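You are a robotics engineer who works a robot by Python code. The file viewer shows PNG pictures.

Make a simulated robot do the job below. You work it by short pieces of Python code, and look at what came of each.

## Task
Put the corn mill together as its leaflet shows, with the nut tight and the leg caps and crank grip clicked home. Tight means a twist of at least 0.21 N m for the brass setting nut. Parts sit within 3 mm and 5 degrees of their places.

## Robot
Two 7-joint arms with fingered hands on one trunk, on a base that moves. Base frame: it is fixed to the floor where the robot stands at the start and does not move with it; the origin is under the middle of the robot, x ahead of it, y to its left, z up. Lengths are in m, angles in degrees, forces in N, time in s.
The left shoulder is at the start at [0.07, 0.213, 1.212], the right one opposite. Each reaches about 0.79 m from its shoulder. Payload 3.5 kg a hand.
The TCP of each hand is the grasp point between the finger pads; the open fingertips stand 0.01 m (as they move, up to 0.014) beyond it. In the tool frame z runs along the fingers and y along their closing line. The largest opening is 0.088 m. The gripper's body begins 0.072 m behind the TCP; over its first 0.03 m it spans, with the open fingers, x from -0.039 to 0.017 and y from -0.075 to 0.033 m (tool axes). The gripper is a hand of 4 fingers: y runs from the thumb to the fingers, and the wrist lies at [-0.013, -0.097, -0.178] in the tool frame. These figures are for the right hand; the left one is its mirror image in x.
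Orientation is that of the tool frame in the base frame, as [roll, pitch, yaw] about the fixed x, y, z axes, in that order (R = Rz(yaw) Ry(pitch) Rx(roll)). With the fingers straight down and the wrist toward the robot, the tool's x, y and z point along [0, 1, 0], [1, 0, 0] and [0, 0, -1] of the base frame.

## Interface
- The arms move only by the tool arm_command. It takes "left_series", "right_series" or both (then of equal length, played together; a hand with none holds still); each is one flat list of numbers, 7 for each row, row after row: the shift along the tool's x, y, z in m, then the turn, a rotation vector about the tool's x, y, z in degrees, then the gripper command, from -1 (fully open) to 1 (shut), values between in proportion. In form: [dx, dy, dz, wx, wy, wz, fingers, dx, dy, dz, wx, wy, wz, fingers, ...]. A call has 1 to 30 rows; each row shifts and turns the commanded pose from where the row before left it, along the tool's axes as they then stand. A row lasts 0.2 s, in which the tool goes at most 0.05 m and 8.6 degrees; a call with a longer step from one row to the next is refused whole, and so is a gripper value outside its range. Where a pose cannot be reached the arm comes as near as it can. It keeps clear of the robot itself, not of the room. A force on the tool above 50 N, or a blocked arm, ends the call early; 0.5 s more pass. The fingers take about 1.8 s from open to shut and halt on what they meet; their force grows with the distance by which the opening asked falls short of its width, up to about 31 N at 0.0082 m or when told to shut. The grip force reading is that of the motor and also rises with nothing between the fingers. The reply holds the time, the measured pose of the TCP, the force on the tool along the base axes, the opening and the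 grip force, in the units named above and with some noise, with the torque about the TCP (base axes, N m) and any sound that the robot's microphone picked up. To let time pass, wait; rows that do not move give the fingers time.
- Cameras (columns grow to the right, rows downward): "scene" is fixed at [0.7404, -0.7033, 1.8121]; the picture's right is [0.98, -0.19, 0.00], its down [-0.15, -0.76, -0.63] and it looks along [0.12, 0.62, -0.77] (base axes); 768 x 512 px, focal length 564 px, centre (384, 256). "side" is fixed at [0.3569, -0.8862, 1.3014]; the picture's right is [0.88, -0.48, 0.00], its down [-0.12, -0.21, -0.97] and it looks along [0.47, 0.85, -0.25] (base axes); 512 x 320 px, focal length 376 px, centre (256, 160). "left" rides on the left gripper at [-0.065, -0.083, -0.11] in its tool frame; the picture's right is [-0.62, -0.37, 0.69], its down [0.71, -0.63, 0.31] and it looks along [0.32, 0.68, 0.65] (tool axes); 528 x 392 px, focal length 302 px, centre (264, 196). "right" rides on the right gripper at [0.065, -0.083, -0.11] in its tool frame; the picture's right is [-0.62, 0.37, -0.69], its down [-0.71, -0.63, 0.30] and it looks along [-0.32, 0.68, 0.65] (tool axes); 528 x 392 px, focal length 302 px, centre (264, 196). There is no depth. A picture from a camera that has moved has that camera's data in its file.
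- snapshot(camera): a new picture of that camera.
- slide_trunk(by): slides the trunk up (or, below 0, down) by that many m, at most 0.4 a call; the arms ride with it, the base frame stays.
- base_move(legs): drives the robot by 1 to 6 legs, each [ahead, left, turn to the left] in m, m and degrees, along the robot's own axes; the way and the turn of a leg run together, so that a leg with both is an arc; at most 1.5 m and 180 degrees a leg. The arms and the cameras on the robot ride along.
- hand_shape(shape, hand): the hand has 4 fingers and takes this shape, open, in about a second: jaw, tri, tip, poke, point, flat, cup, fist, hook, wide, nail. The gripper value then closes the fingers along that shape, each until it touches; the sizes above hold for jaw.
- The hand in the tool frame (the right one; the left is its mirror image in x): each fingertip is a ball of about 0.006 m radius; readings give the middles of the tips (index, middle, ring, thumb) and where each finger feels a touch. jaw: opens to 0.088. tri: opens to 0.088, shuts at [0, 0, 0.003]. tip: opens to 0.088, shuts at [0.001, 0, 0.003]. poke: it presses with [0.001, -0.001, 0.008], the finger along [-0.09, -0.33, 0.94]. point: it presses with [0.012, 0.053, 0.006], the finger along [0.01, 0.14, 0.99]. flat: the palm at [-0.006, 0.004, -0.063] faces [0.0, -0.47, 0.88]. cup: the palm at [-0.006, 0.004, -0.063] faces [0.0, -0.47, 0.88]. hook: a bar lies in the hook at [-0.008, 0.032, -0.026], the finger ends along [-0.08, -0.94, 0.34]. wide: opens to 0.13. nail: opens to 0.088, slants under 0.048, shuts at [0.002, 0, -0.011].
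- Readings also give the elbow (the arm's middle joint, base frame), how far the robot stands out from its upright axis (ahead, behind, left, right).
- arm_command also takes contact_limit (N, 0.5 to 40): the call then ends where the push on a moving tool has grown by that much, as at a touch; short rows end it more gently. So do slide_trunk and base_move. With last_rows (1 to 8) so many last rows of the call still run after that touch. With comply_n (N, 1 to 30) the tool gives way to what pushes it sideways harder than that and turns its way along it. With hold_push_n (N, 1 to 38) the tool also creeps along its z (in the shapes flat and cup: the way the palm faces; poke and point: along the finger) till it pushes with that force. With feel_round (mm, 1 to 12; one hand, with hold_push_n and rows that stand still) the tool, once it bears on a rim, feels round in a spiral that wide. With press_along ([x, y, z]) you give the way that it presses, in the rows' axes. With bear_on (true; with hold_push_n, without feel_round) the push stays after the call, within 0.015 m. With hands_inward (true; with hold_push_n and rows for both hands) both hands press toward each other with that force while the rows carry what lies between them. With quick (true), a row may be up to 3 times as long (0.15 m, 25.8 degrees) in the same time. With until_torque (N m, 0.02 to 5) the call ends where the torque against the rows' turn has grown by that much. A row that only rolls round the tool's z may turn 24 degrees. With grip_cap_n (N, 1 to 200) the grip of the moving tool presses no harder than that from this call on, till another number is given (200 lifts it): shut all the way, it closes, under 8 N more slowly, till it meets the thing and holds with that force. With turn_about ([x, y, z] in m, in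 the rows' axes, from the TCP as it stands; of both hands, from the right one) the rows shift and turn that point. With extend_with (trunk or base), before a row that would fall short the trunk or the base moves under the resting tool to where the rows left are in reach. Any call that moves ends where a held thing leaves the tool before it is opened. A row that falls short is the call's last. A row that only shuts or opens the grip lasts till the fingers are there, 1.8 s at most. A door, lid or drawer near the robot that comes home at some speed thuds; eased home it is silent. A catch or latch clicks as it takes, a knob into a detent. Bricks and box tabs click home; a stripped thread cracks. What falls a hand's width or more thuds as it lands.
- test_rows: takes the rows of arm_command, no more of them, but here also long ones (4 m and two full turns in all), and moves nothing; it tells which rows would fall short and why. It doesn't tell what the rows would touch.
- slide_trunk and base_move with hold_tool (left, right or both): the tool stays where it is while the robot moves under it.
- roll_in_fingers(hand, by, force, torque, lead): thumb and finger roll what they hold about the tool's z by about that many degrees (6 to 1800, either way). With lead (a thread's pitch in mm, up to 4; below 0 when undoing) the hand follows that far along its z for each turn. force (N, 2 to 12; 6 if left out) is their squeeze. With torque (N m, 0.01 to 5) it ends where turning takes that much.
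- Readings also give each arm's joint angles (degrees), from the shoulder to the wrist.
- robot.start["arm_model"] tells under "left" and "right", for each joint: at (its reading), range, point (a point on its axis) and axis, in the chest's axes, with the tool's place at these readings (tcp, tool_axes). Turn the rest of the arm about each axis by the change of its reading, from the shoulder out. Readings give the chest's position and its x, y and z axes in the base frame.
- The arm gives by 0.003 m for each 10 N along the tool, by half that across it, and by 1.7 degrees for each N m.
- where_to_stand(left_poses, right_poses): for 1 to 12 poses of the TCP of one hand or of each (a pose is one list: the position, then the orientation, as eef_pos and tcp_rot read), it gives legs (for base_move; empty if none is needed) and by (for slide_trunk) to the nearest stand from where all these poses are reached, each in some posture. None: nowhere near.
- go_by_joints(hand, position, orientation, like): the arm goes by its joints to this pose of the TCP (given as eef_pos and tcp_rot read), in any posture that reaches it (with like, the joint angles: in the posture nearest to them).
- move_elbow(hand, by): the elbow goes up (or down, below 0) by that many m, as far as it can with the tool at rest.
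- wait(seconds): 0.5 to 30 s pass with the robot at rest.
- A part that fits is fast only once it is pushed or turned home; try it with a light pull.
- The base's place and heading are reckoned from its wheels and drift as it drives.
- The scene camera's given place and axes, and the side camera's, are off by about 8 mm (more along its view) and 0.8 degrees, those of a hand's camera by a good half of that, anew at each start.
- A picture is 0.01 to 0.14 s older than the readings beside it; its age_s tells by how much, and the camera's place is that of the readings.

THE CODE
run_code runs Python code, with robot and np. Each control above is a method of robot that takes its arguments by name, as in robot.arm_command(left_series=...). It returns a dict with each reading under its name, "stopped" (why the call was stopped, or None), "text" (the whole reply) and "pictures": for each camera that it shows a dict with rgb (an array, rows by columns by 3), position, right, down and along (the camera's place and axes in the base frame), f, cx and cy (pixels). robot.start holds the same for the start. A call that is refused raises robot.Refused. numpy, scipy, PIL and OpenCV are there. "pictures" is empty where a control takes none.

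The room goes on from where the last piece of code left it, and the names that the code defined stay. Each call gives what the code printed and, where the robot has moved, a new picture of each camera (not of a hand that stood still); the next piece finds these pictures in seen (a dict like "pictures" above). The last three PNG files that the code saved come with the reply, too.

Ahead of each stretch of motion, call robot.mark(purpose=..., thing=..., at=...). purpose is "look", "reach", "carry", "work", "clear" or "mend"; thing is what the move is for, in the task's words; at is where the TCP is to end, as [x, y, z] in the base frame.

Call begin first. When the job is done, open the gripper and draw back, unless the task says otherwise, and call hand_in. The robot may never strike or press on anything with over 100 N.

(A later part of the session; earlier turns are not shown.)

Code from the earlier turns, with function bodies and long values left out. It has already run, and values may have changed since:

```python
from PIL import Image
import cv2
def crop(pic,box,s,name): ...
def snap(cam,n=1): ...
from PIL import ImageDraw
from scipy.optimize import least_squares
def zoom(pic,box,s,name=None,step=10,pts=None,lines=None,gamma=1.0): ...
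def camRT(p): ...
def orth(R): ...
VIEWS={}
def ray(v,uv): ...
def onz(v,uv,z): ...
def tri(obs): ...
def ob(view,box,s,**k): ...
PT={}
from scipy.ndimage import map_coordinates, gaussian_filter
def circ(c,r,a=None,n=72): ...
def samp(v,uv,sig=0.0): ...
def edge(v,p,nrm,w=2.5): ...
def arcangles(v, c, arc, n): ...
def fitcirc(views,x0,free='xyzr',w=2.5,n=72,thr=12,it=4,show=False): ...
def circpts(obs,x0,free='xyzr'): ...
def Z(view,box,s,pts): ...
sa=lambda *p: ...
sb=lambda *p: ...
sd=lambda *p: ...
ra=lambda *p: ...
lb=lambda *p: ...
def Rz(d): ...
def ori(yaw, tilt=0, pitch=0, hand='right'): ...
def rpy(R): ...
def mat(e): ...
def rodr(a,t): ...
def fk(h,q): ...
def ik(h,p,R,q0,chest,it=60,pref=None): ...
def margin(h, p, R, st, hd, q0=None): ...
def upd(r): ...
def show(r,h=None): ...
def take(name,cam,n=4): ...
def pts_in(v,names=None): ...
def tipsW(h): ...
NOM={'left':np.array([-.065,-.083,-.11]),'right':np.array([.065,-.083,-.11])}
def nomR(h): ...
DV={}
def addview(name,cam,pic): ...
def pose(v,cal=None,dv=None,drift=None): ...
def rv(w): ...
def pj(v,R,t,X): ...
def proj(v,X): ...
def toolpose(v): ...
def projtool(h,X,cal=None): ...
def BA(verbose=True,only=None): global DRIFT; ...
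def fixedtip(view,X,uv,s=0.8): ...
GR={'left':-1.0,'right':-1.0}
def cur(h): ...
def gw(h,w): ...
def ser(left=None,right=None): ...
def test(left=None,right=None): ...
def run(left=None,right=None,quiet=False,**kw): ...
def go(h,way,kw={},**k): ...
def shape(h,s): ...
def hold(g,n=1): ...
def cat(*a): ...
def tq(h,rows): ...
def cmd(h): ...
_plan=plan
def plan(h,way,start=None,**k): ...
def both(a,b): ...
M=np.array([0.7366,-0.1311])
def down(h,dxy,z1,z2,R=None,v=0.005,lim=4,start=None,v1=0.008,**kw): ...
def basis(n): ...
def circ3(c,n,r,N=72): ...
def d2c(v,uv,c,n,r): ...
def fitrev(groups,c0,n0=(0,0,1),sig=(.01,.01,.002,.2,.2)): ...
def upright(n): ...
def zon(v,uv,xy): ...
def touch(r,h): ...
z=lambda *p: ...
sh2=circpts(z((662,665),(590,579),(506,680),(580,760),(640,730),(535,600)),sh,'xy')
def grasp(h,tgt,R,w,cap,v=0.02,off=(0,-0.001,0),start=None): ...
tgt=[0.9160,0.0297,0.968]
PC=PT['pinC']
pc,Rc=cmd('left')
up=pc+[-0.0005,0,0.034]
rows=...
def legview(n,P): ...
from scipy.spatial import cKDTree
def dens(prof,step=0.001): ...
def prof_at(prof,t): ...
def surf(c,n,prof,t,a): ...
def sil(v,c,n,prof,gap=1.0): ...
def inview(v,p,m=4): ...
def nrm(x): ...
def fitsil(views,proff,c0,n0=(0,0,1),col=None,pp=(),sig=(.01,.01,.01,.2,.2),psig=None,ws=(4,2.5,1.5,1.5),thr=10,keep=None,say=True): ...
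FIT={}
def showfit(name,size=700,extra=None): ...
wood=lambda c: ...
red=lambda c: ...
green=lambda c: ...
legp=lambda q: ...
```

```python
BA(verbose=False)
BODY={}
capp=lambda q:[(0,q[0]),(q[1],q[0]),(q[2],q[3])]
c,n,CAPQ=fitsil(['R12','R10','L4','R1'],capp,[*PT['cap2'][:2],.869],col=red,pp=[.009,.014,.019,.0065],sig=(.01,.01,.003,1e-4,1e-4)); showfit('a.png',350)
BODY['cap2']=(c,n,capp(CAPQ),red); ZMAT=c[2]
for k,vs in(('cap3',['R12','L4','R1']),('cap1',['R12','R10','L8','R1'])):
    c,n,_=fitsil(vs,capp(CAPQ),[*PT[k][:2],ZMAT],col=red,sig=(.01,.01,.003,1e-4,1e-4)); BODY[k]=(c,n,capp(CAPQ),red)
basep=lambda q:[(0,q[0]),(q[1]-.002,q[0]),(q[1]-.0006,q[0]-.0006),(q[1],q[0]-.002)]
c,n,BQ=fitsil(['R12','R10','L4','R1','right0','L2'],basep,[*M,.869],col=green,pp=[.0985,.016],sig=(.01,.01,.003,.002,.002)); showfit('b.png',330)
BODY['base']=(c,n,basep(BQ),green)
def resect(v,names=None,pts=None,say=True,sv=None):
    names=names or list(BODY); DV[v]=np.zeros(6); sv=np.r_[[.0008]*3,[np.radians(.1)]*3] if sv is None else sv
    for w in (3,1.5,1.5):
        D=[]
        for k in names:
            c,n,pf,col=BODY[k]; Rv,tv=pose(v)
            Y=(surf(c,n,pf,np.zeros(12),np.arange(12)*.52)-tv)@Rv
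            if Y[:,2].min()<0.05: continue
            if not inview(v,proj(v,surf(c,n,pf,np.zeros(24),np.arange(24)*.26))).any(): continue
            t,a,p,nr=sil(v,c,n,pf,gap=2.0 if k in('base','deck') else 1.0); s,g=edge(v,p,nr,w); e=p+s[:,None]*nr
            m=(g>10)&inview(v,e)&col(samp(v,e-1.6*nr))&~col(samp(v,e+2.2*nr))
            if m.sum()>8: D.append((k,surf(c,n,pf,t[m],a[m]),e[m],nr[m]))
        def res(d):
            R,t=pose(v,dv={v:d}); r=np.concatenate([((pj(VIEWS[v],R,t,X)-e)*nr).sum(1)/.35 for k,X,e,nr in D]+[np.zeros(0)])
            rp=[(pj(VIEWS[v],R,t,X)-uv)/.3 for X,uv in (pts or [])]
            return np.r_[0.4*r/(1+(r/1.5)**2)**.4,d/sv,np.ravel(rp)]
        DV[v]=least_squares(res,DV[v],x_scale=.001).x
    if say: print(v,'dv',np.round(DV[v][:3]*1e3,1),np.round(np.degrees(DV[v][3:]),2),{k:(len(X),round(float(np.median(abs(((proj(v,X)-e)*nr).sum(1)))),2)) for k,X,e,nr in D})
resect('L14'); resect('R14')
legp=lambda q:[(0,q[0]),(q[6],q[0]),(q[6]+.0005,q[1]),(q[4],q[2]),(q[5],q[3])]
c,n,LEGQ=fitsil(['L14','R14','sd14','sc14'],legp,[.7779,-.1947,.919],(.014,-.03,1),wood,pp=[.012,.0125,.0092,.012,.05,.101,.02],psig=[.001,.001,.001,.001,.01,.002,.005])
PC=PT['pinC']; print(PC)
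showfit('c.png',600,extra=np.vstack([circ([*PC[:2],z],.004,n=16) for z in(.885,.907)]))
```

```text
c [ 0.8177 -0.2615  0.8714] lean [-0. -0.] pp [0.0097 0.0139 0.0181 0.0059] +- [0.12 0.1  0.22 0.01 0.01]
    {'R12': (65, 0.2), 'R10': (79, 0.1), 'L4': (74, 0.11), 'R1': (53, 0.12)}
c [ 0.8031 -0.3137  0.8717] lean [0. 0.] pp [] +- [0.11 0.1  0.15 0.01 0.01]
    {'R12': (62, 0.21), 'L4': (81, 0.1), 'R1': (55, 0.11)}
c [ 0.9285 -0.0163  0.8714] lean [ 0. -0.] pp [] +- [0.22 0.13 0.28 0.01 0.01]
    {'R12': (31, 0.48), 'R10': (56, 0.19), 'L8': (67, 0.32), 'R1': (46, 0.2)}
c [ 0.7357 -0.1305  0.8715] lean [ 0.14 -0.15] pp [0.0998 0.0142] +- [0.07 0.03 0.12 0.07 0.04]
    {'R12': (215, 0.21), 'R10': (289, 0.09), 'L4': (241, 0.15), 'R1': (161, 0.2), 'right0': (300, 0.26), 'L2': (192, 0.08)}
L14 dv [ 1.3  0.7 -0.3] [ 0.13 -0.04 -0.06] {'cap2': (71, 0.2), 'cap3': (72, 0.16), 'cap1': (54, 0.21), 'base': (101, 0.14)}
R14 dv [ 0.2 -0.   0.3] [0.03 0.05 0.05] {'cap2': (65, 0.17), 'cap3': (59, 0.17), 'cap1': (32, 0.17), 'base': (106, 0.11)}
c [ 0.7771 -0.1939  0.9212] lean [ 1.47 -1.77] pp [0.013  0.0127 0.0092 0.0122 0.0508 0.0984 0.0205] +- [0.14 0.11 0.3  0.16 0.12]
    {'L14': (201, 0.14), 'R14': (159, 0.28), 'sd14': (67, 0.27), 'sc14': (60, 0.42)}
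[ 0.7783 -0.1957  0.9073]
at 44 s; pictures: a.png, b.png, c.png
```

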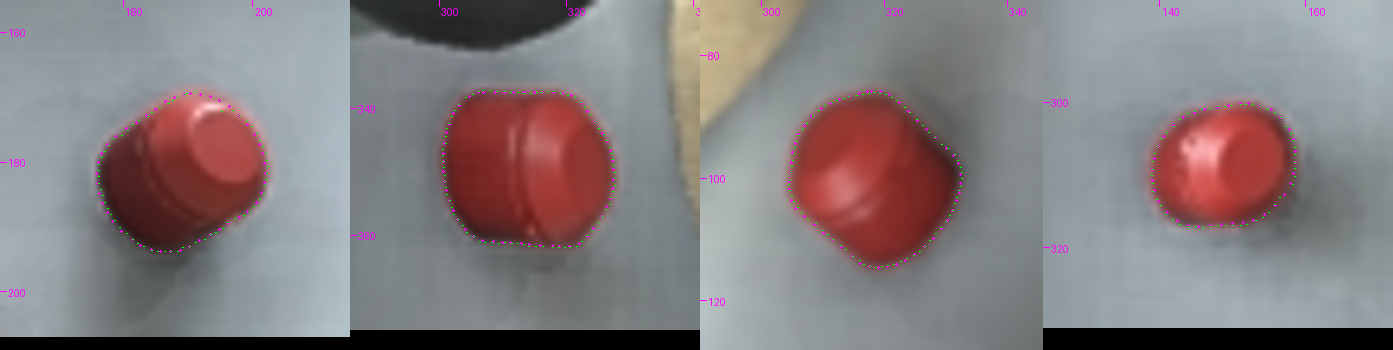

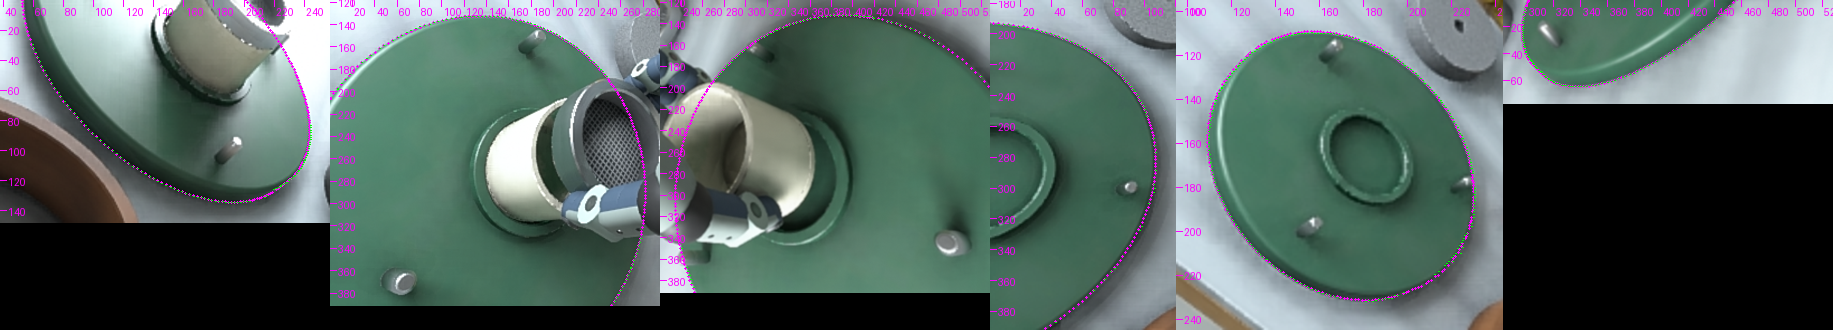

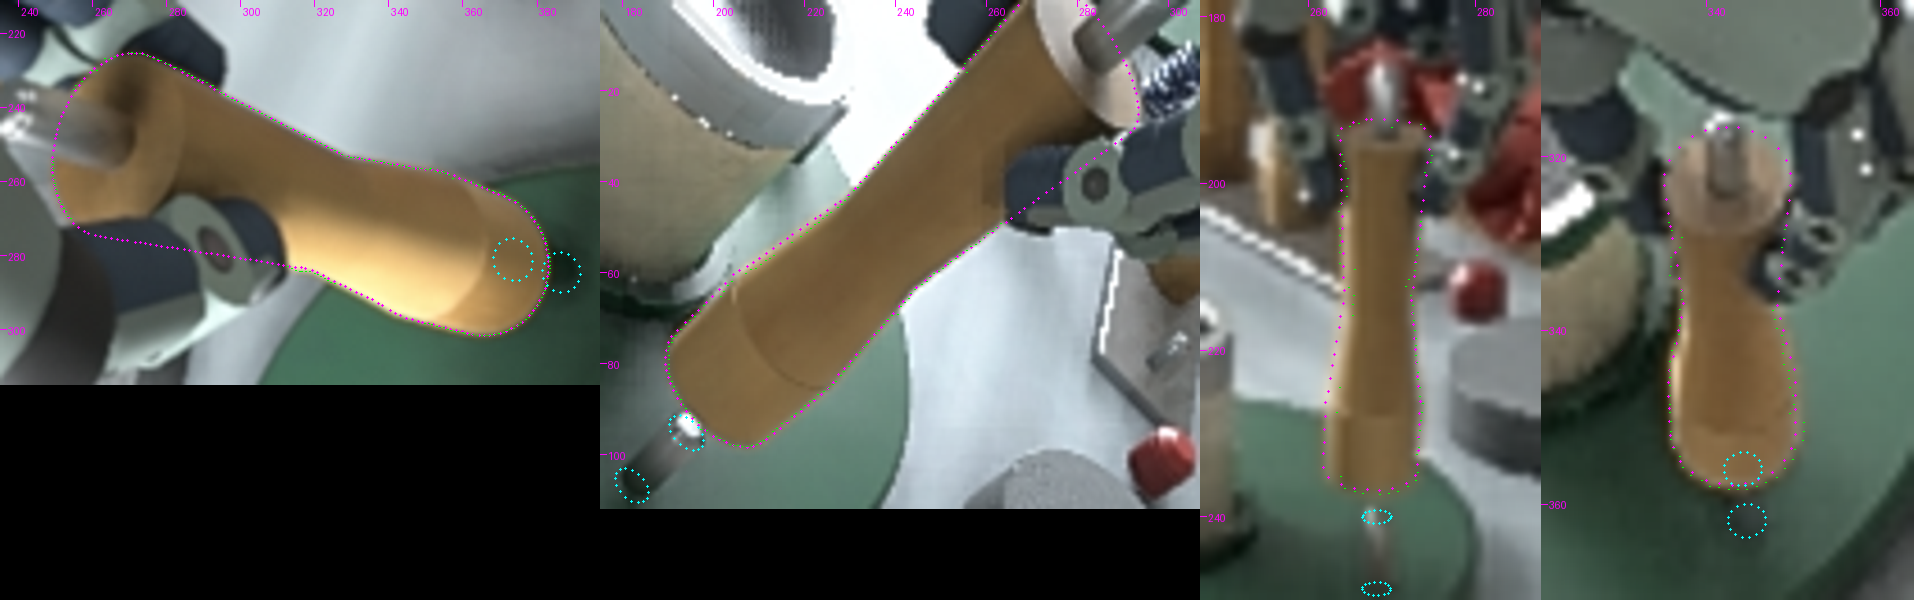

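```python
ZB=0.8857
def seat(h,view,c,n,xy,z1,z2,lim=4,v=0.005,v1=0.006,yaw=0,**kw):
    """the held thing's reference point c (axis n) goes upright over xy at height z1, then straight down to z2"""
    pc,Rc=cmd(h); p=toolpose(view)[0]+DV.get(view,np.zeros(6))[:3]
    Q=Rz(yaw)@(upright(n) if np.hypot(n[0],n[1])>1e-5 else np.eye(3)); f=np.array(c)-p
    a=pc+f-Q@f+np.array([xy[0]-c[0],xy[1]-c[1],z1-c[2]]); b=a+[0,0,z2-z1]; print('shift',a-pc)
    rows=_plan(h,[(a,Q@Rc)],start=(pc,Rc),v=v1,wv=2,ease=False)
    if z2<z1: rows=cat(rows,_plan(h,[(b,Q@Rc)],start=(a,Q@Rc),v=v,ease=False))
    if lim: kw['contact_limit']=lim
    r=run(**{h:rows},**kw); print('sank to',c[2]+cur(h)[0][2]-toolpose(view)[0][2]); return r
robot.mark(purpose='carry',thing='leg',at=[PC[0],PC[1],0.975])
r=seat('left','L14',c,n,PC,0.911,ZB-0.004,lim=4)
take('L15','left'); take('R15','right'); take('sd15','side'); take('sc15','scene')
resect('L15'); resect('R15')
LEGP=legp(LEGQ)
zf=c[2]+toolpose('L15')[0][2]-toolpose('L14')[0][2]
c,n,_=fitsil(['L15','R15','sd15','sc15'],LEGP,[*PC[:2],zf],col=wood)
showfit('a.png',600,extra=np.vstack([circ([*PC[:2],z],.004,n=16) for z in(.885,.907)]))
```

```text
shift [-0.001   0.0009 -0.0101]
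t 46.0 stopped stopped in row 8 (left hand): the force on the tool changed by as much as was asked; the commanded pose now lies on the row's line, as far along as the tool got
  > left joints allow a turn about the tool's z of: [100.0, -30.0]
  > stopped in row 8 (left hand): the force on the tool changed by as much as was asked; the commanded pose now lies on the row's line, as far along as the tool got
  left [0.7786, -0.1954, 0.9763] [178.3, 1.1, 64.9] F [0.2, 0.1, 0.9] T [0.04, -0.04, -0.01] w 0.0142 g 25.3 q [114.2, -13.9, 57.3, 81.7, 40.8, 8.4, -17.4] el [0.5828, 0.0724, 1.3152]
   cam-tcp [ 0.777  -0.1952  0.9756] [178.23   1.08  64.94]
sank to 0.8884574724270606
L15 dv [ 1.6 -0.4 -0.7] [ 0.04 -0.01 -0.02] {'cap2': (77, 0.16), 'cap3': (78, 0.14), 'cap1': (59, 0.21), 'base': (130, 0.13)}
R15 dv [ 0.2 -0.   0.2] [0.02 0.06 0.04] {'cap2': (65, 0.13), 'cap3': (65, 0.16), 'cap1': (30, 0.2), 'base': (104, 0.13)}
c [ 0.778  -0.1966  0.8886] lean [0.23 0.11] pp [] +- [0.1  0.09 0.15 0.1  0.08]
    {'L15': (223, 0.18), 'R15': (151, 0.21), 'sd15': (85, 0.34), 'sc15': (59, 0.34)}
at 46 s; pictures: scene, left, side, a.png
```

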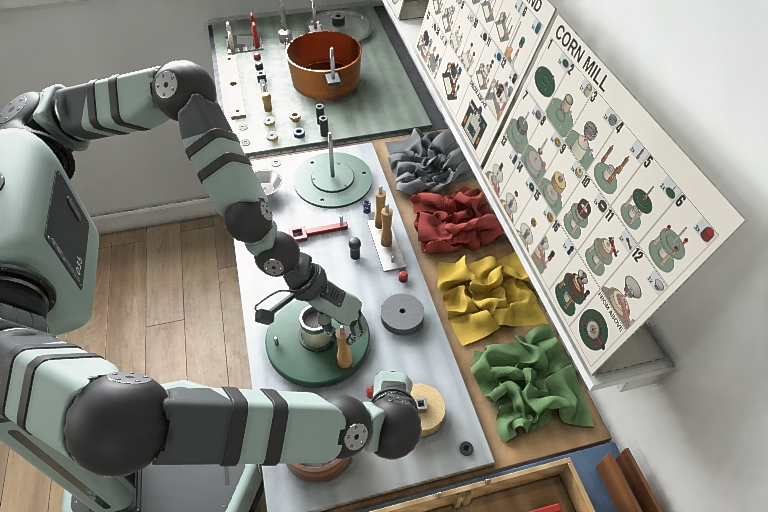

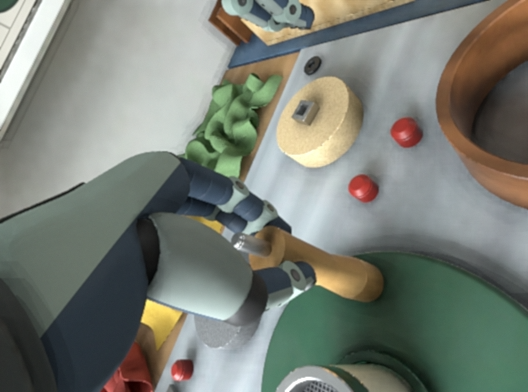

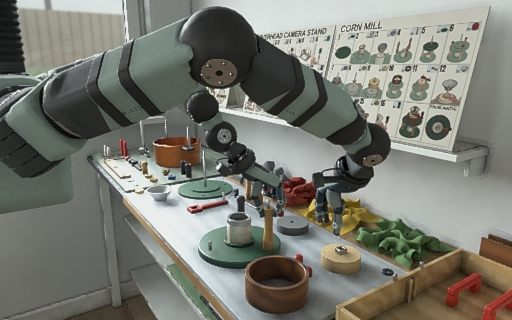

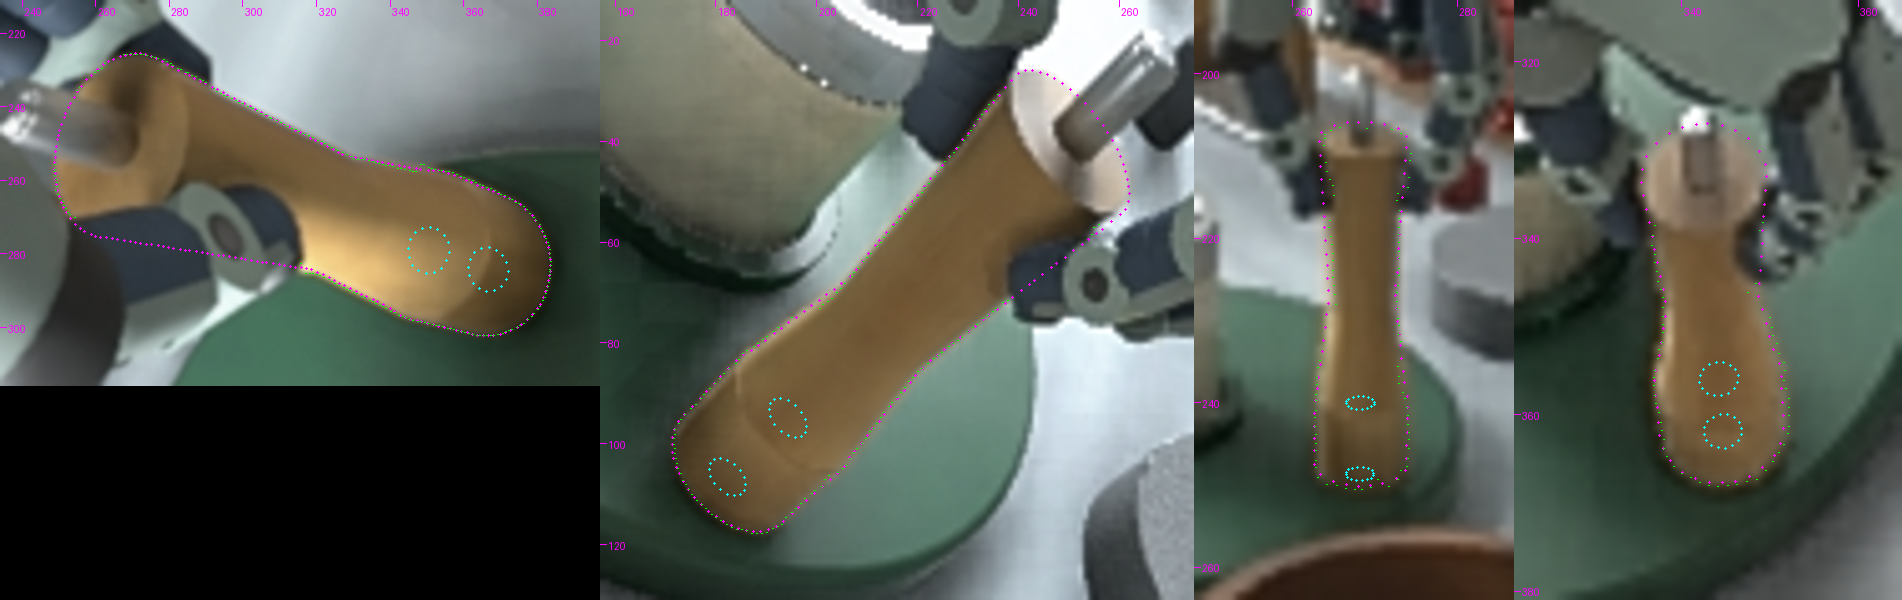

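```python
robot.mark(purpose='work',thing='leg',at=[PC[0],PC[1],0.975])
pc,Rc=cmd('left')
r=run(left=_plan('left',[(pc-[0,0,.006],Rc)],start=(pc,Rc),n=3,ease=False),contact_limit=10)
take('R16','right'); take('L16','left'); take('sd16','side'); resect('R16'); resect('L16')
c,n,_=fitsil(['L16','R16','sd16'],LEGP,c,col=wood)
```

```text
t 46.9 stopped None
  > left joints allow a turn about the tool's z of: [100.0, -30.0]
  left [0.777, -0.1941, 0.9751] [177.7, 1.2, 65.1] F [0.2, 0.9, 10.1] T [0.01, 0.03, 0.07] w 0.0129 g 28.5 q [113.9, -13.9, 57.0, 81.6, 40.5, 8.9, -17.2] el [0.5839, 0.0695, 1.313]
   cam-tcp [ 0.7782 -0.1957  0.9738] [177.69   1.32  65.  ]
R16 dv [1.4 0.8 1. ] [ 0.06 -0.03  0.08] {'cap2': (65, 0.16), 'cap3': (61, 0.21), 'cap1': (30, 0.24), 'base': (103, 0.15)}
L16 dv [0.1 0.5 0.3] [0.17 0.01 0.07] {'cap2': (78, 0.18), 'cap3': (79, 0.17), 'cap1': (57, 0.12), 'base': (112, 0.14)}
c [ 0.7775 -0.1966  0.8883] lean [0.32 0.08] pp [] +- [0.1  0.08 0.15 0.11 0.07]
    {'L16': (229, 0.15), 'R16': (143, 0.27), 'sd16': (86, 0.29)}
at 47 s; pictures: scene, side
```

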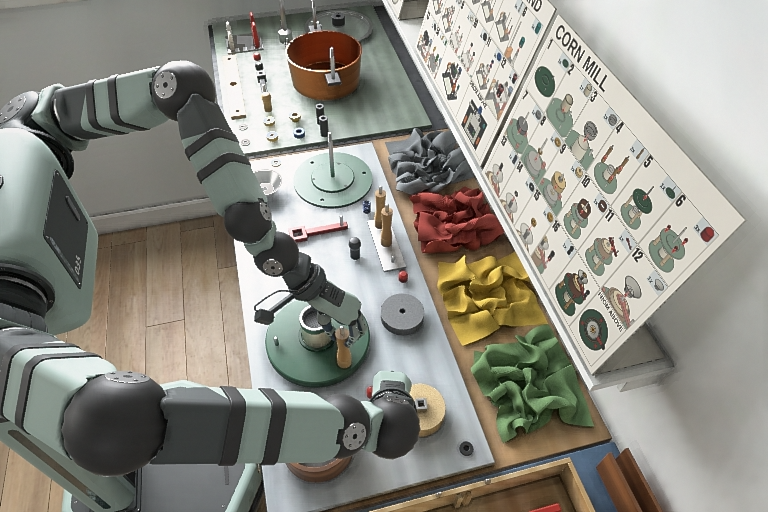

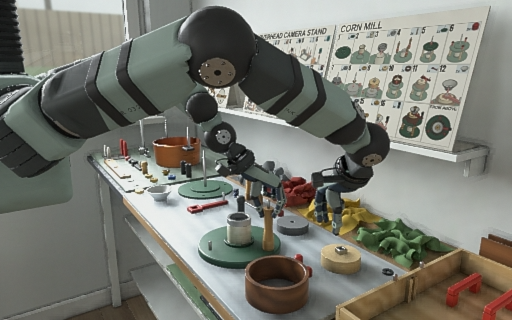

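```python
BODY['legC']=(c,n,LEGP,wood)
for v in('L12','L13'): resect(v,['cap1'])
c2,n2,_=fitsil(['L12','L13','L8'],LEGP,[*PT['leg2'][:2],.8775],col=lambda c:wood(c)&(c[:,0]>110),ws=(2.5,1.5,1.5),sig=(.002,.002,.001,.01,.01))
def release_to(h,w_open,way,w_end=None,lift=0.003,v=0.035):
    pc,Rc=cmd(h); a=pc+[0,0,lift]; g0=gw(h,w_open); g1=g0 if w_end is None else gw(h,w_end)
    r0=_plan(h,[(a,Rc)],start=(pc,Rc),n=1,ease=False); r0[:,6]=GR[h]
    way=[(a+w[1] if isinstance(w[0],str) else w[0], w[-1] if not isinstance(w[0],str) else None) for w in way]
    r1=_plan(h,way,start=(a,Rc),v=v); r1[:,6]=np.interp(np.arange(len(r1)),[3,max(4,len(r1)-3)],[g0,g1])
    return cat(r0,hold(g0),r1) if lift else cat(hold(g0),r1)
l2=c2+n2*0.088; print(l2)
R=ori(-25); tgt=np.array([l2[0],l2[1],0.968])-R@np.array([0,0.0005,0])
robot.mark(purpose='clear',thing='leg',at=[tgt[0],tgt[1],1.025])
rows=release_to('left',0.046,[('d',np.array([0,0.001,0.055])),([0.85,-0.05,1.05],None),([tgt[0],tgt[1],1.022],R)])
r=run(left=rows)
take('L17','left'); take('R17','right'); take('sd17','side');take('sc17','scene')
resect('L17',['cap1']); resect('R17',['cap1','cap2','cap3','base'])
c2,n2,_=fitsil(['L17'],LEGP,c2,col=lambda c:wood(c)&(c[:,0]>100),ws=(2.5,1.5,1.5),sig=(.002,.002,.0003,.01,.01)); showfit('a.png',700)
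c,n,_=fitsil(['R17','sd17','sc17'],LEGP,c,col=wood); BODY['legC']=(c,n,LEGP,wood)
```

```text
L12 dv [ 0.2 -0.4 -0. ] [-0.03 -0.02 -0.01] {'cap1': (62, 0.11)}
L13 dv [ 0.  -0.8 -0.1] [-0.05 -0.   -0.03] {'cap1': (81, 0.07)}
c [0.9115 0.0843 0.8792] lean [0.03 0.04] pp [] +- [0.18 0.2  0.38 0.19 0.19]
    {'L12': (101, 0.26), 'L13': (87, 0.4), 'L8': (107, 0.21)}
[0.9115 0.0844 0.9672]
t 51.5 stopped None
  > left joints allow a turn about the tool's z of: [50.0, -70.0]
  left [0.9111, 0.0848, 1.0202] [-179.9, 0.3, 64.7] F [-0.4, 0.2, 0.1] T [0.03, 0.04, 0.0] w 0.0455 g 0.0 q [116.0, 17.9, 43.1, 70.9, 25.8, -15.5, -50.5] el [0.5782, 0.2404, 1.3215]
   cam-tcp [0.9114 0.085  1.019 ] [-179.82    0.33   64.76]
L17 dv [0.4 0.3 0.2] [ 0.02 -0.03  0.02] {'cap1': (75, 0.11)}
R17 dv [ 1.  -0.8  0.5] [-0.01 -0.02  0.05] {'cap1': (32, 0.24), 'cap2': (66, 0.15), 'cap3': (61, 0.16), 'base': (101, 0.15)}
c [0.9115 0.0846 0.8793] lean [-0.01 -0.04] pp [] +- [0.22 0.15 0.29 0.18 0.13]
    {'L17': (143, 0.13)}
c [ 0.7777 -0.1973  0.8888] lean [0.53 1.29] pp [] +- [0.2  0.72 0.72 0.2  0.74]
    {'R17': (163, 0.21), 'sd17': (92, 0.24), 'sc17': (83, 0.3)}
at 51 s; pictures: scene, left, side, a.png
```

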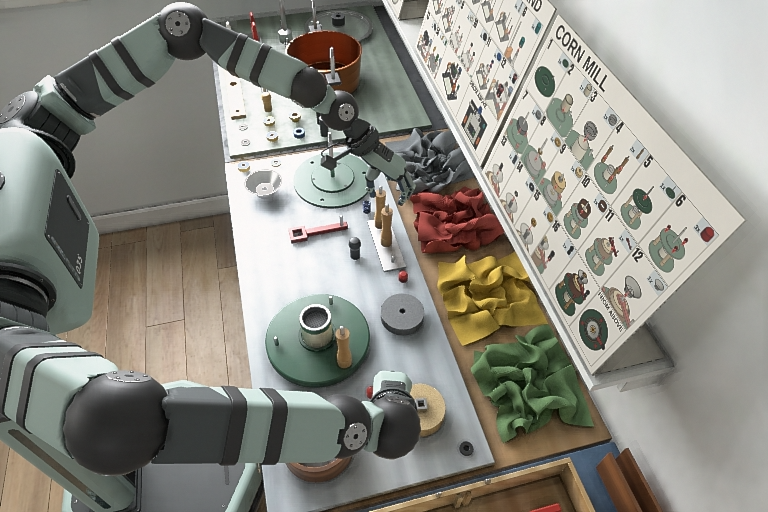

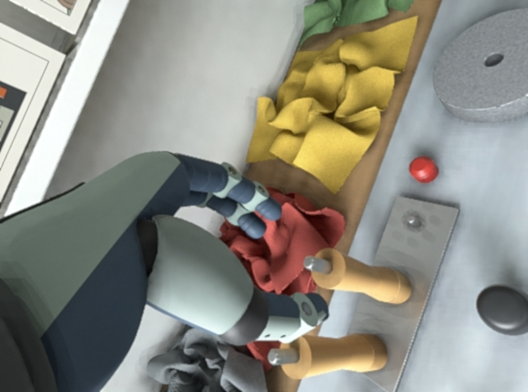

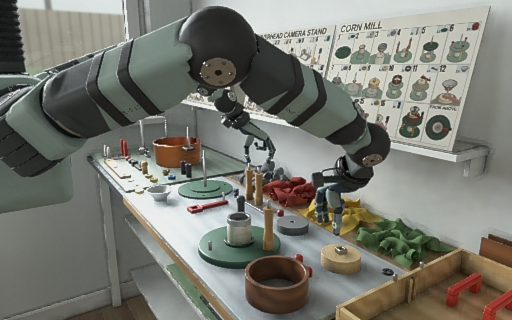

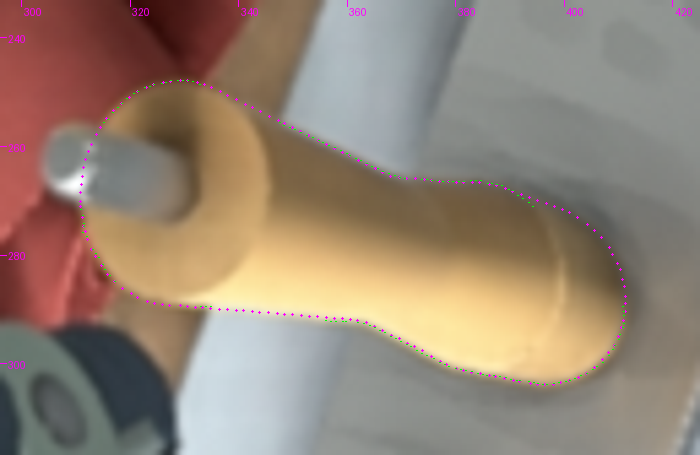

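```python
tgt=[c2[0],c2[1],0.968]
robot.mark(purpose='reach',thing='leg',at=tgt)
r=grasp('left',tgt,ori(-25),0.042,28,off=(0,0.0003,0))
assert 0.008<r['left_width']<0.022
PB=PT['pinB']
robot.mark(purpose='carry',thing='leg',at=[PB[0],PB[1],0.976])
pc,Rc=cmd('left'); up=pc+[0,0,0.034]
rows=cat(_plan('left',[(up,Rc)],start=(pc,Rc),n=3,ease=False),
  _plan('left',[(up+[-0.025,-0.015,0.035],None),([0.705,-0.035,1.035],None),([PB[0],PB[1],1.005],ori(-25))],start=(up,Rc),v=0.034))
r=run(left=rows)
def four(n,L=True,Rr=True):
    out=[]
    for k,cam,f in(('L','left',L),('R','right',Rr),('sd','side',1),('sc','scene',1)):
        if f: take(k+n,cam); out.append(k+n)
    return out
four('18',Rr=False); resect('L18')
p,R=toolpose('L18')
c,n,_=fitsil(['L18','sd18','sc18'],LEGP,p-[0,0,.0875],col=wood,sig=(.01,.01,.001,.2,.2),ws=(6,4,2.5,1.5,1.5))
showfit('a.png',600,extra=np.vstack([circ([*PB[:2],z],.004,n=16) for z in(.8857,.907)])); print(PB)
```

```text
t 54.4 stopped None
  > left joints allow a turn about the tool's z of: [50.0, -70.0]
  left [0.9086, 0.0856, 0.9667] [-179.9, 0.3, 64.7] F [0.3, 0.3, -0.1] T [0.0, -0.03, -0.03] w 0.0177 g 19.3 q [110.1, 17.6, 41.6, 70.4, 21.7, -11.0, -51.1] el [0.5926, 0.2398, 1.2924]
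   cam-tcp [0.9094 0.085  0.9663] [-179.63    0.35   64.74]
[[-0.0084, 0.0119, 0.0029], [0.0083, 0.0133, 0.0033], [0.0203, -0.006, -0.0489], [-0.0001, -0.015, 0.0011]] ['left_touch: [[-0.0054, 0.0101, 0.003], [0.0061, 0.01, 0.0015], -, [-0.0003, -0.0115, 0.0023]]']
t 58.1 stopped None
  > left joints allow a turn about the tool's z of: [150.0, -20.0]
  left [0.6568, -0.1372, 1.0064] [-179.6, -0.2, 64.9] F [-0.5, 0.1, -1.1] T [-0.05, 0.02, -0.05] w 0.0124 g 20.5 q [129.4, -6.5, 63.3, 117.4, 48.4, 15.0, 4.9] el [0.5515, 0.104, 1.389]
   cam-tcp [ 0.6566 -0.1357  1.005 ] [-179.58   -0.13   64.88]
L18 dv [ 1.1  0.2 -0.2] [ 0.02  0.05 -0.1 ] {'cap2': (55, 0.15), 'cap3': (54, 0.2), 'base': (139, 0.15), 'legC': (173, 0.54)}
c [ 0.6549 -0.1308  0.9169] lean [ 5.73 -1.47] pp [] +- [0.2  0.13 0.37 0.35 0.13]
    {'L18': (128, 0.17), 'sd18': (79, 0.34), 'sc18': (52, 0.48)}
[ 0.6583 -0.1348  0.9075]
at 58 s; pictures: scene, left, side, a.png
```

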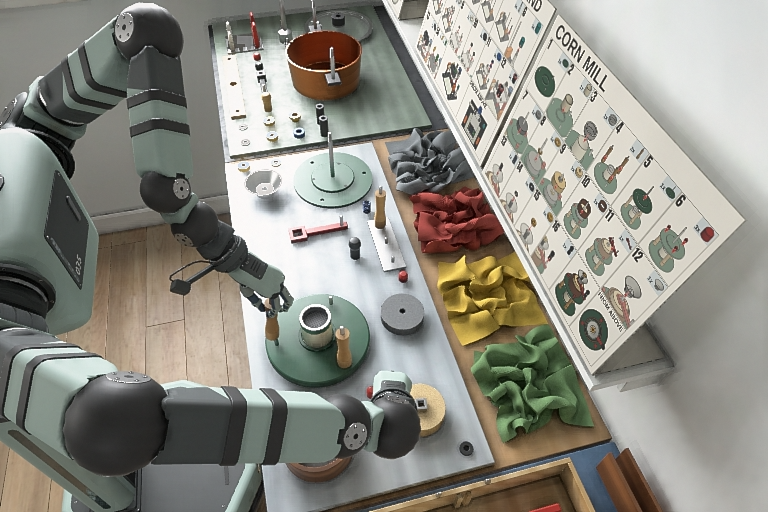

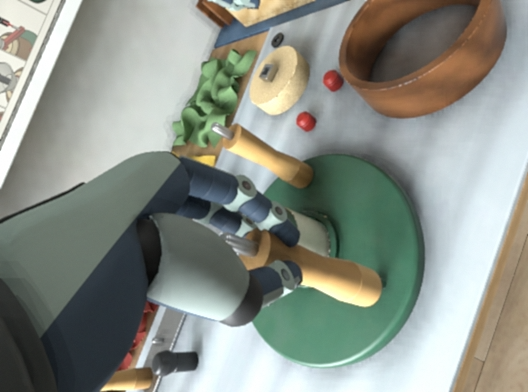

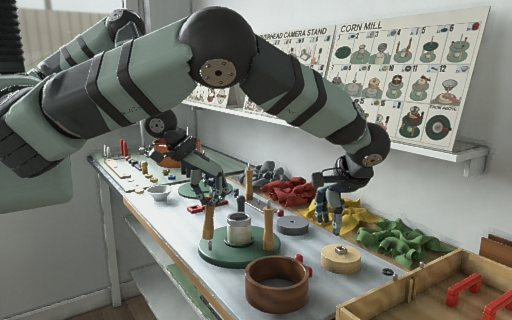

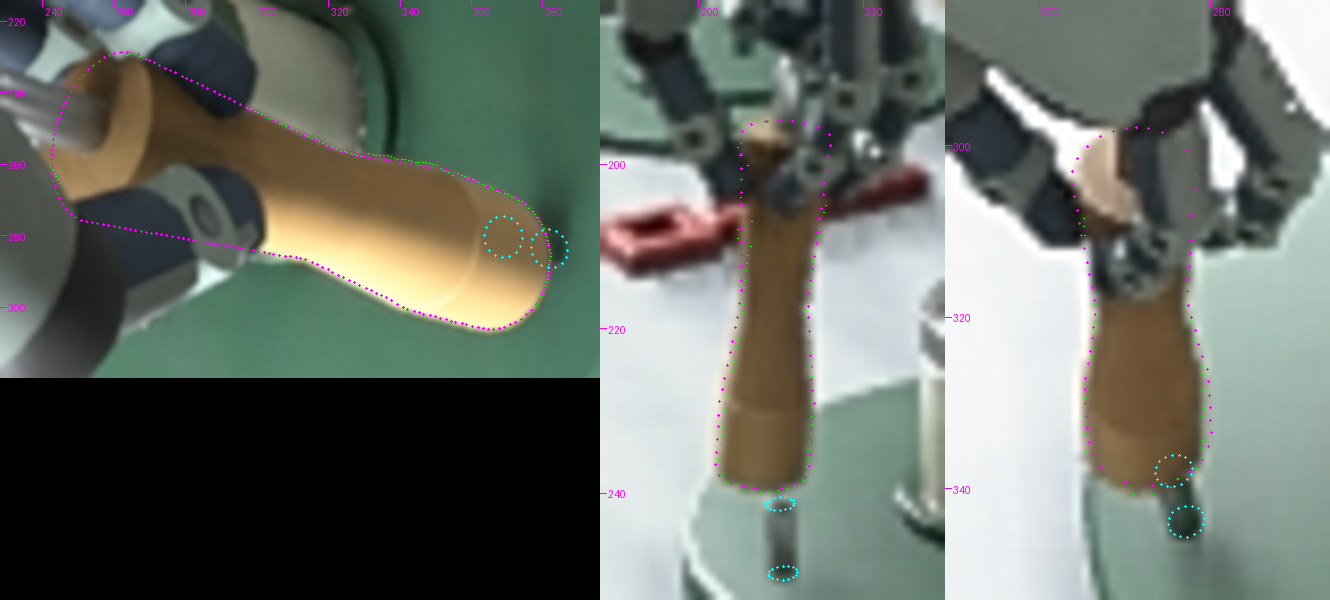

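```python
touch(r,'left'); print(r['left_width'])
zoom(VIEWS['L18'],(210,190,410,330),7,'b.png')
del BODY['legC']; resect('L18')
best=None
for lx,ly in((.1,0),(.13,.03),(.1,.05)):
    c,n,_=fitsil(['L18','sd18','sc18'],LEGP,[.655,-.131,.917],(lx,ly,1),col=wood,sig=(.01,.01,.003,.2,.2),ws=(5,4,2.5,1.5,1.5))
showfit('a.png',600,extra=np.vstack([circ([*PB[:2],z],.004,n=16) for z in(.8857,.907)]))
```

```text
[[-0.0079, 0.0038, -0.0002], [0.0072, 0.0172, 0.0044], [0.0215, -0.0029, -0.0551], [-0.0006, -0.0086, 0.0005]] ['left_touch: [-, [0.0085, 0.0137, 0.0035], -, [0.0027, -0.0059, 0.0014]]']
0.0124
L18 dv [ 1.  -0.1 -0.2] [ 0.09  0.02 -0.1 ] {'cap2': (55, 0.14), 'cap3': (54, 0.2), 'base': (139, 0.14)}
c [ 0.6541 -0.131   0.9182] lean [ 6.97 -1.5 ] pp [] +- [0.17 0.13 0.33 0.27 0.13]
    {'L18': (131, 0.15), 'sd18': (77, 0.42), 'sc18': (53, 0.34)}
c [ 0.6544 -0.1307  0.9178] lean [ 6.42 -2.81] pp [] +- [0.17 0.12 0.34 0.28 0.17]
    {'L18': (105, 0.15), 'sd18': (78, 0.41), 'sc18': (52, 0.33)}
c [ 0.6544 -0.1307  0.9178] lean [ 6.48 -2.81] pp [] +- [0.17 0.12 0.33 0.28 0.17]
    {'L18': (103, 0.15), 'sd18': (77, 0.41), 'sc18': (53, 0.36)}
at 58 s; pictures: b.png, a.png
```

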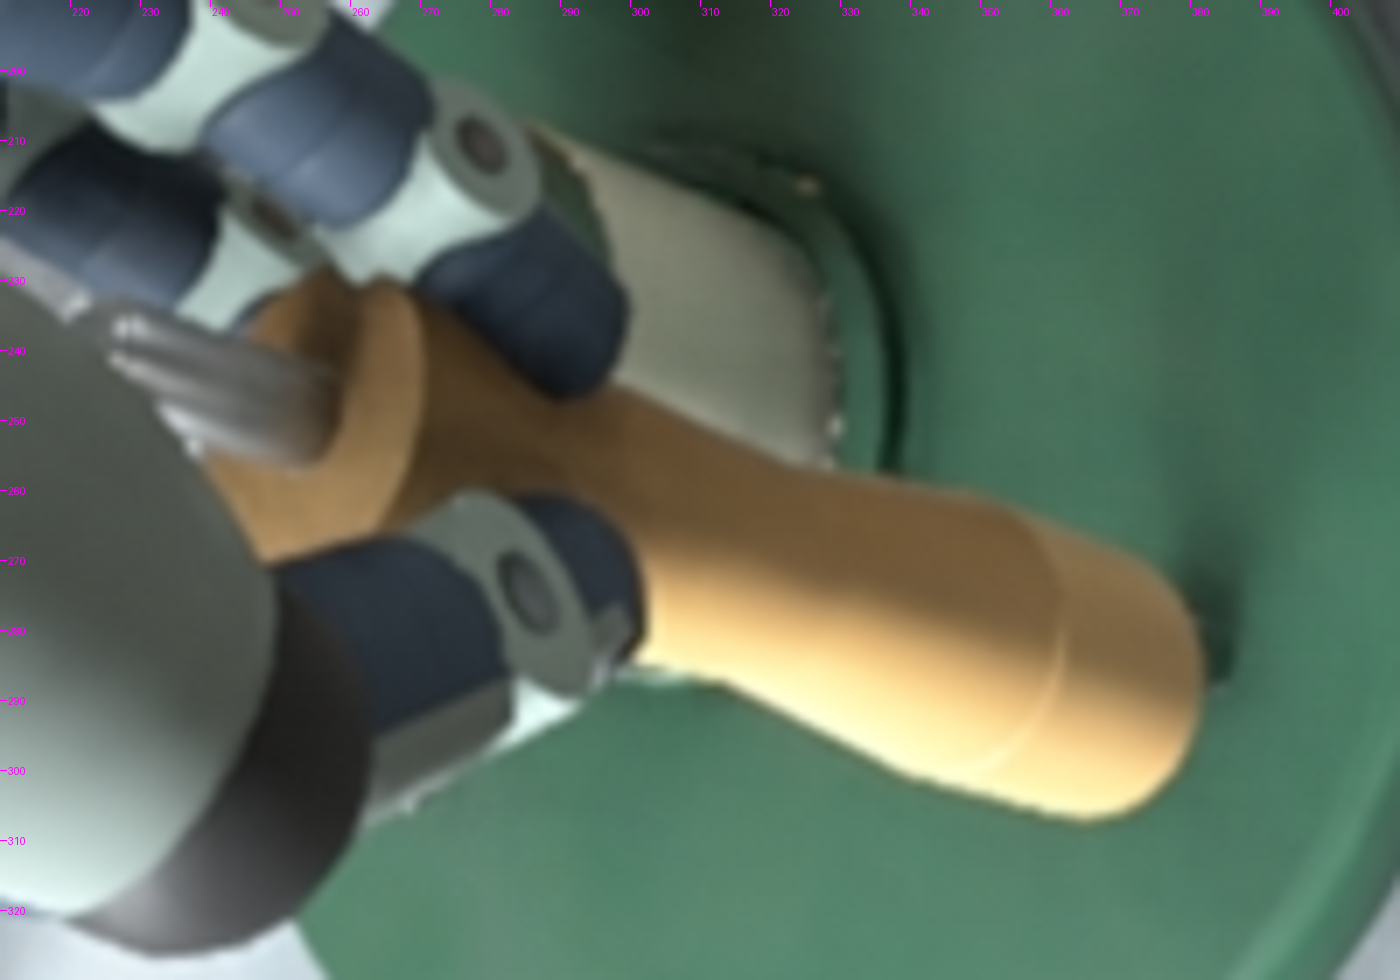

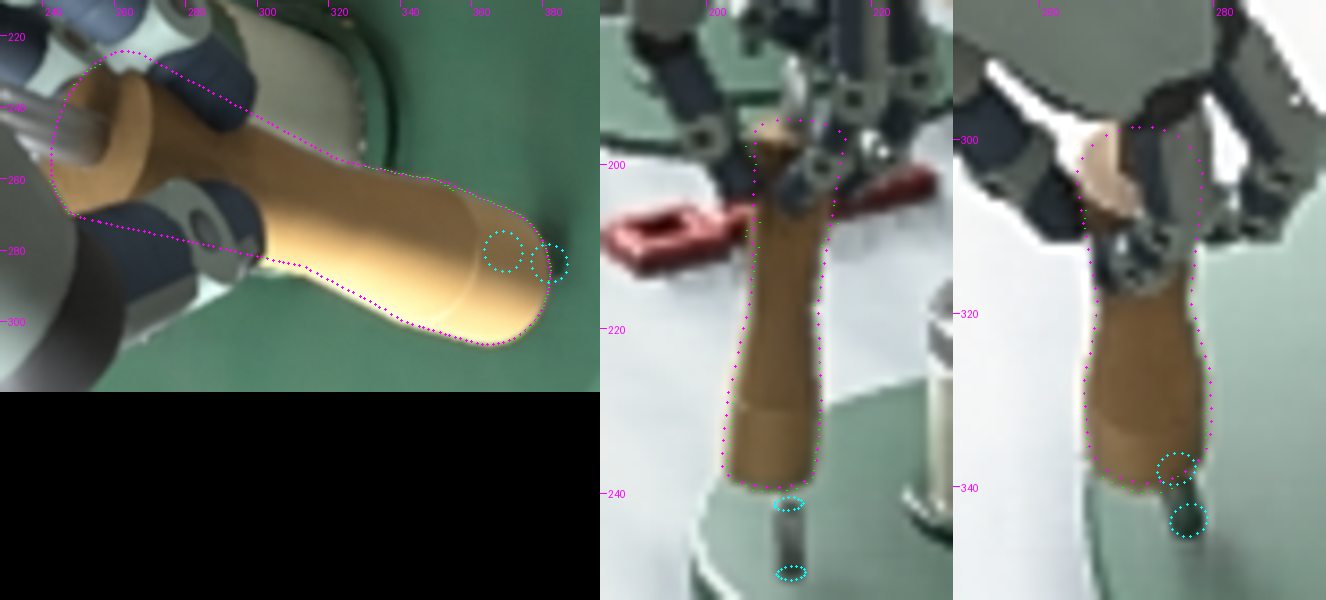

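```python
z=lambda *p:Z('L18',(210,190),7,p)
c,n,_=fitsil(['L18','sd18','sc18'],LEGP,[.6541,-.131,.918],(.122,-.026,1),col=wood,sig=(.01,.01,.003,.2,.2),ws=(1.5,1.5))
D=FIT['D']; ex=[(.0984,.0122,z((425,370),(410,480),(400,290),(375,528),(250,340),(290,288))),(.0984,.004,z((340,400),(295,463),(325,440)))]
def res(y):
    nn=nrm(y[3:5]); r=np.concatenate([((proj(v,surf(y[:3],nn,LEGP,t,a))-e)*nr).sum(1)/.35 for v,t,a,e,nr in D])
    return np.r_[0.4*r/(1+(r/1.5)**2)**.4,[d2c(v,np.array(uv),y[:3]+h*nn,nn,rr)/.3 for h,rr,o in ex for v,uv in o]]
s=least_squares(res,FIT['x'],x_scale=[.001]*3+[.01]*2); print(s.x[:3],np.degrees(np.arctan(s.x[3:])),np.round(s.fun[-9:]*.3,1))
c,n=s.x[:3],nrm(s.x[3:]); FIT['x']=s.x
showfit('a.png',600,extra=np.vstack([circ3(c+n*.0984,n,.0122,36),circ3(c+n*.117,n,.004,16)]+[circ([*PB[:2],z],.004,n=16) for z in(.8857,.907)]))
```

```text
c [ 0.6541 -0.131   0.9183] lean [ 7.02 -1.49] pp [] +- [0.17 0.13 0.34 0.28 0.13]
    {'L18': (134, 0.15), 'sd18': (76, 0.44), 'sc18': (49, 0.36)}
[ 0.6543 -0.1309  0.9178] [ 7.3426 -1.559 ] [ 0.2  1.4 -0.6  0.3 -0.5 -0.4 -1.  -1.2 -1.6]
at 58 s; pictures: a.png
```

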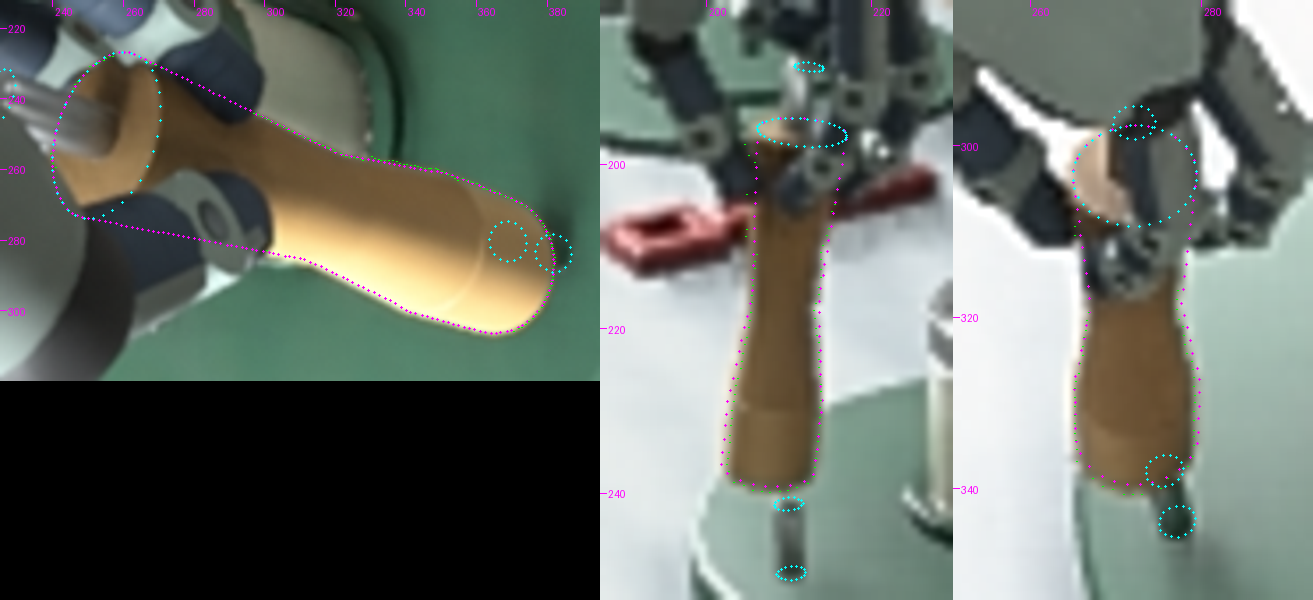

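```python
def res2(y):
    nn=nrm(y[3:5]); return np.r_[res(y),(proj('sd18',y[:3]+.117*nn)-[210.8,187.7])/.15]
s=least_squares(res2,FIT['x'],x_scale=[.001]*3+[.01]*2); print(s.x[:3],np.degrees(np.arctan(s.x[3:])),np.round(s.fun[-2:]*.15,1))
c,n=s.x[:3],nrm(s.x[3:])
r=seat('left','L18',c,n,PB,0.9145,0.9145,lim=None,v1=0.005)
touch(r,'left')
four('19',Rr=False); resect('L19')
c,n,_=fitsil(['L19','sd19','sc19'],LEGP,[*PB[:2],.9145],col=wood,sig=(.01,.01,.002,.2,.2),ws=(4,2.5,1.5,1.5))
showfit('a.png',600,extra=np.vstack([circ3(c+n*.0984,n,.0122,36),circ3(c+n*.117,n,.004,16)]+[circ([*PB[:2],z],.004,n=16) for z in(.8857,.907)]))
```

```text
[ 0.6537 -0.1311  0.9195] [ 6.5558 -1.5932] [ 0.7 -0.1]
shift [-0.0051 -0.0013 -0.005 ]
t 58.8 stopped stopped in row 2 (left hand): the held thing left the tool; the commanded pose is now the measured one
  > left joints allow a turn about the tool's z of: [150.0, -20.0]
  > stopped in row 2 (left hand): the held thing left the tool; the commanded pose is now the measured one
  left [0.657, -0.137, 1.0068] [-179.9, -0.3, 64.7] F [1.2, 0.6, 0.1] T [-0.01, -0.01, 0.03] w 0.0002 g 11.2 q [129.5, -6.5, 63.2, 117.5, 48.4, 15.2, 4.9] el [0.5521, 0.1043, 1.3861]
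   cam-tcp [ 0.6567 -0.1354  1.0047] [-179.62   -0.18   64.84]
sank to 0.919200303386126
[[-0.0078, 0.0045, 0.0039], [0.0074, 0.0045, 0.0037], [0.0213, -0.0057, -0.0474], [0.0003, -0.0049, 0.0028]] []
L19 dv [ 1.2 -0.2  0.6] [ 0.06 -0.05 -0.08] {'cap2': (55, 0.2), 'cap3': (54, 0.21), 'base': (148, 0.11)}
Traceback (most recent call last):
  File "code43", line 9, in <module>
    c,n,_=fitsil(['L19','sd19','sc19'],LEGP,[*PB[:2],.9145],col=wood,sig=(.01,.01,.002,.2,.2),ws=(4,2.5,1.5,1.5))
          ~~~~~~^^^^^^^^^^^^^^^^^^^^^^^^^^^^^^^^^^^^^^^^^^^^^^^^^^^^^^^^^^^^^^^^^^^^^^^^^^^^^^^^^^^^^^^^^^^^^^^^^
  File "code35", line 42, in fitsil
    s=least_squares(res,x,x_scale=np.r_[[.001]*3,.01,.01,[.001]*len(pp)],diff_step=None); x=s.x
  File "code35", line 40, in res
    r=np.concatenate([((proj(v,surf(y[:3],nrm(y[3:5]),pf(y[5:]),t,a))-e)*nr).sum(1)/.35 for v,t,a,e,nr in D if len(t)])
ValueError: need at least one array to concatenate
at 59 s; pictures: scene, left, side
```

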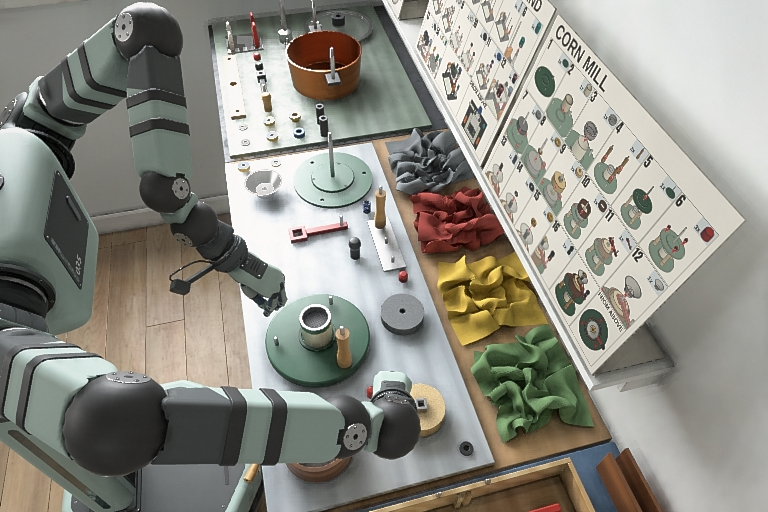

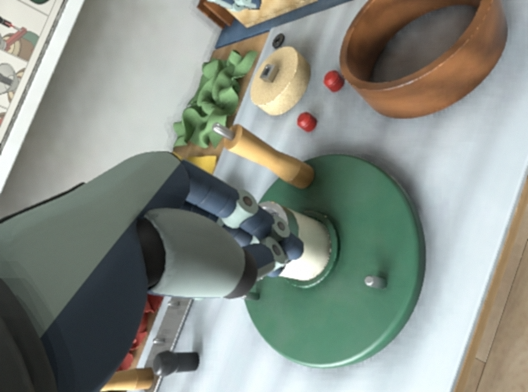

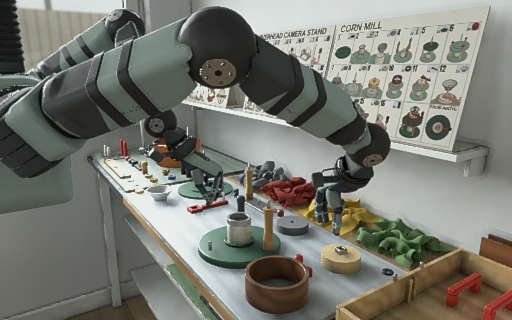

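```python
zoom(VIEWS['sc19'],(180,400,320,512),7,'b.png')
r=upd(robot.wait(seconds=2.0)); show(r,'left')
four('20')
zoom(VIEWS['sc20'],(100,330,320,512),6,'a.png')
zoom(VIEWS['sd20'],(0,130,260,320),5,'c.png')
```

```text
t 62.6 stopped None
  > heard: thud
  left [0.6569, -0.137, 1.0068] [-179.9, -0.3, 64.7] F [-0.1, 0.2, 1.2] T [-0.01, 0.02, 0.01] w 0.0002 g 28.1 q [129.5, -6.5, 63.2, 117.5, 48.4, 15.2, 4.9] el [0.5521, 0.1043, 1.3861]
at 63 s; pictures: scene, side, b.png, a.png, c.png
```

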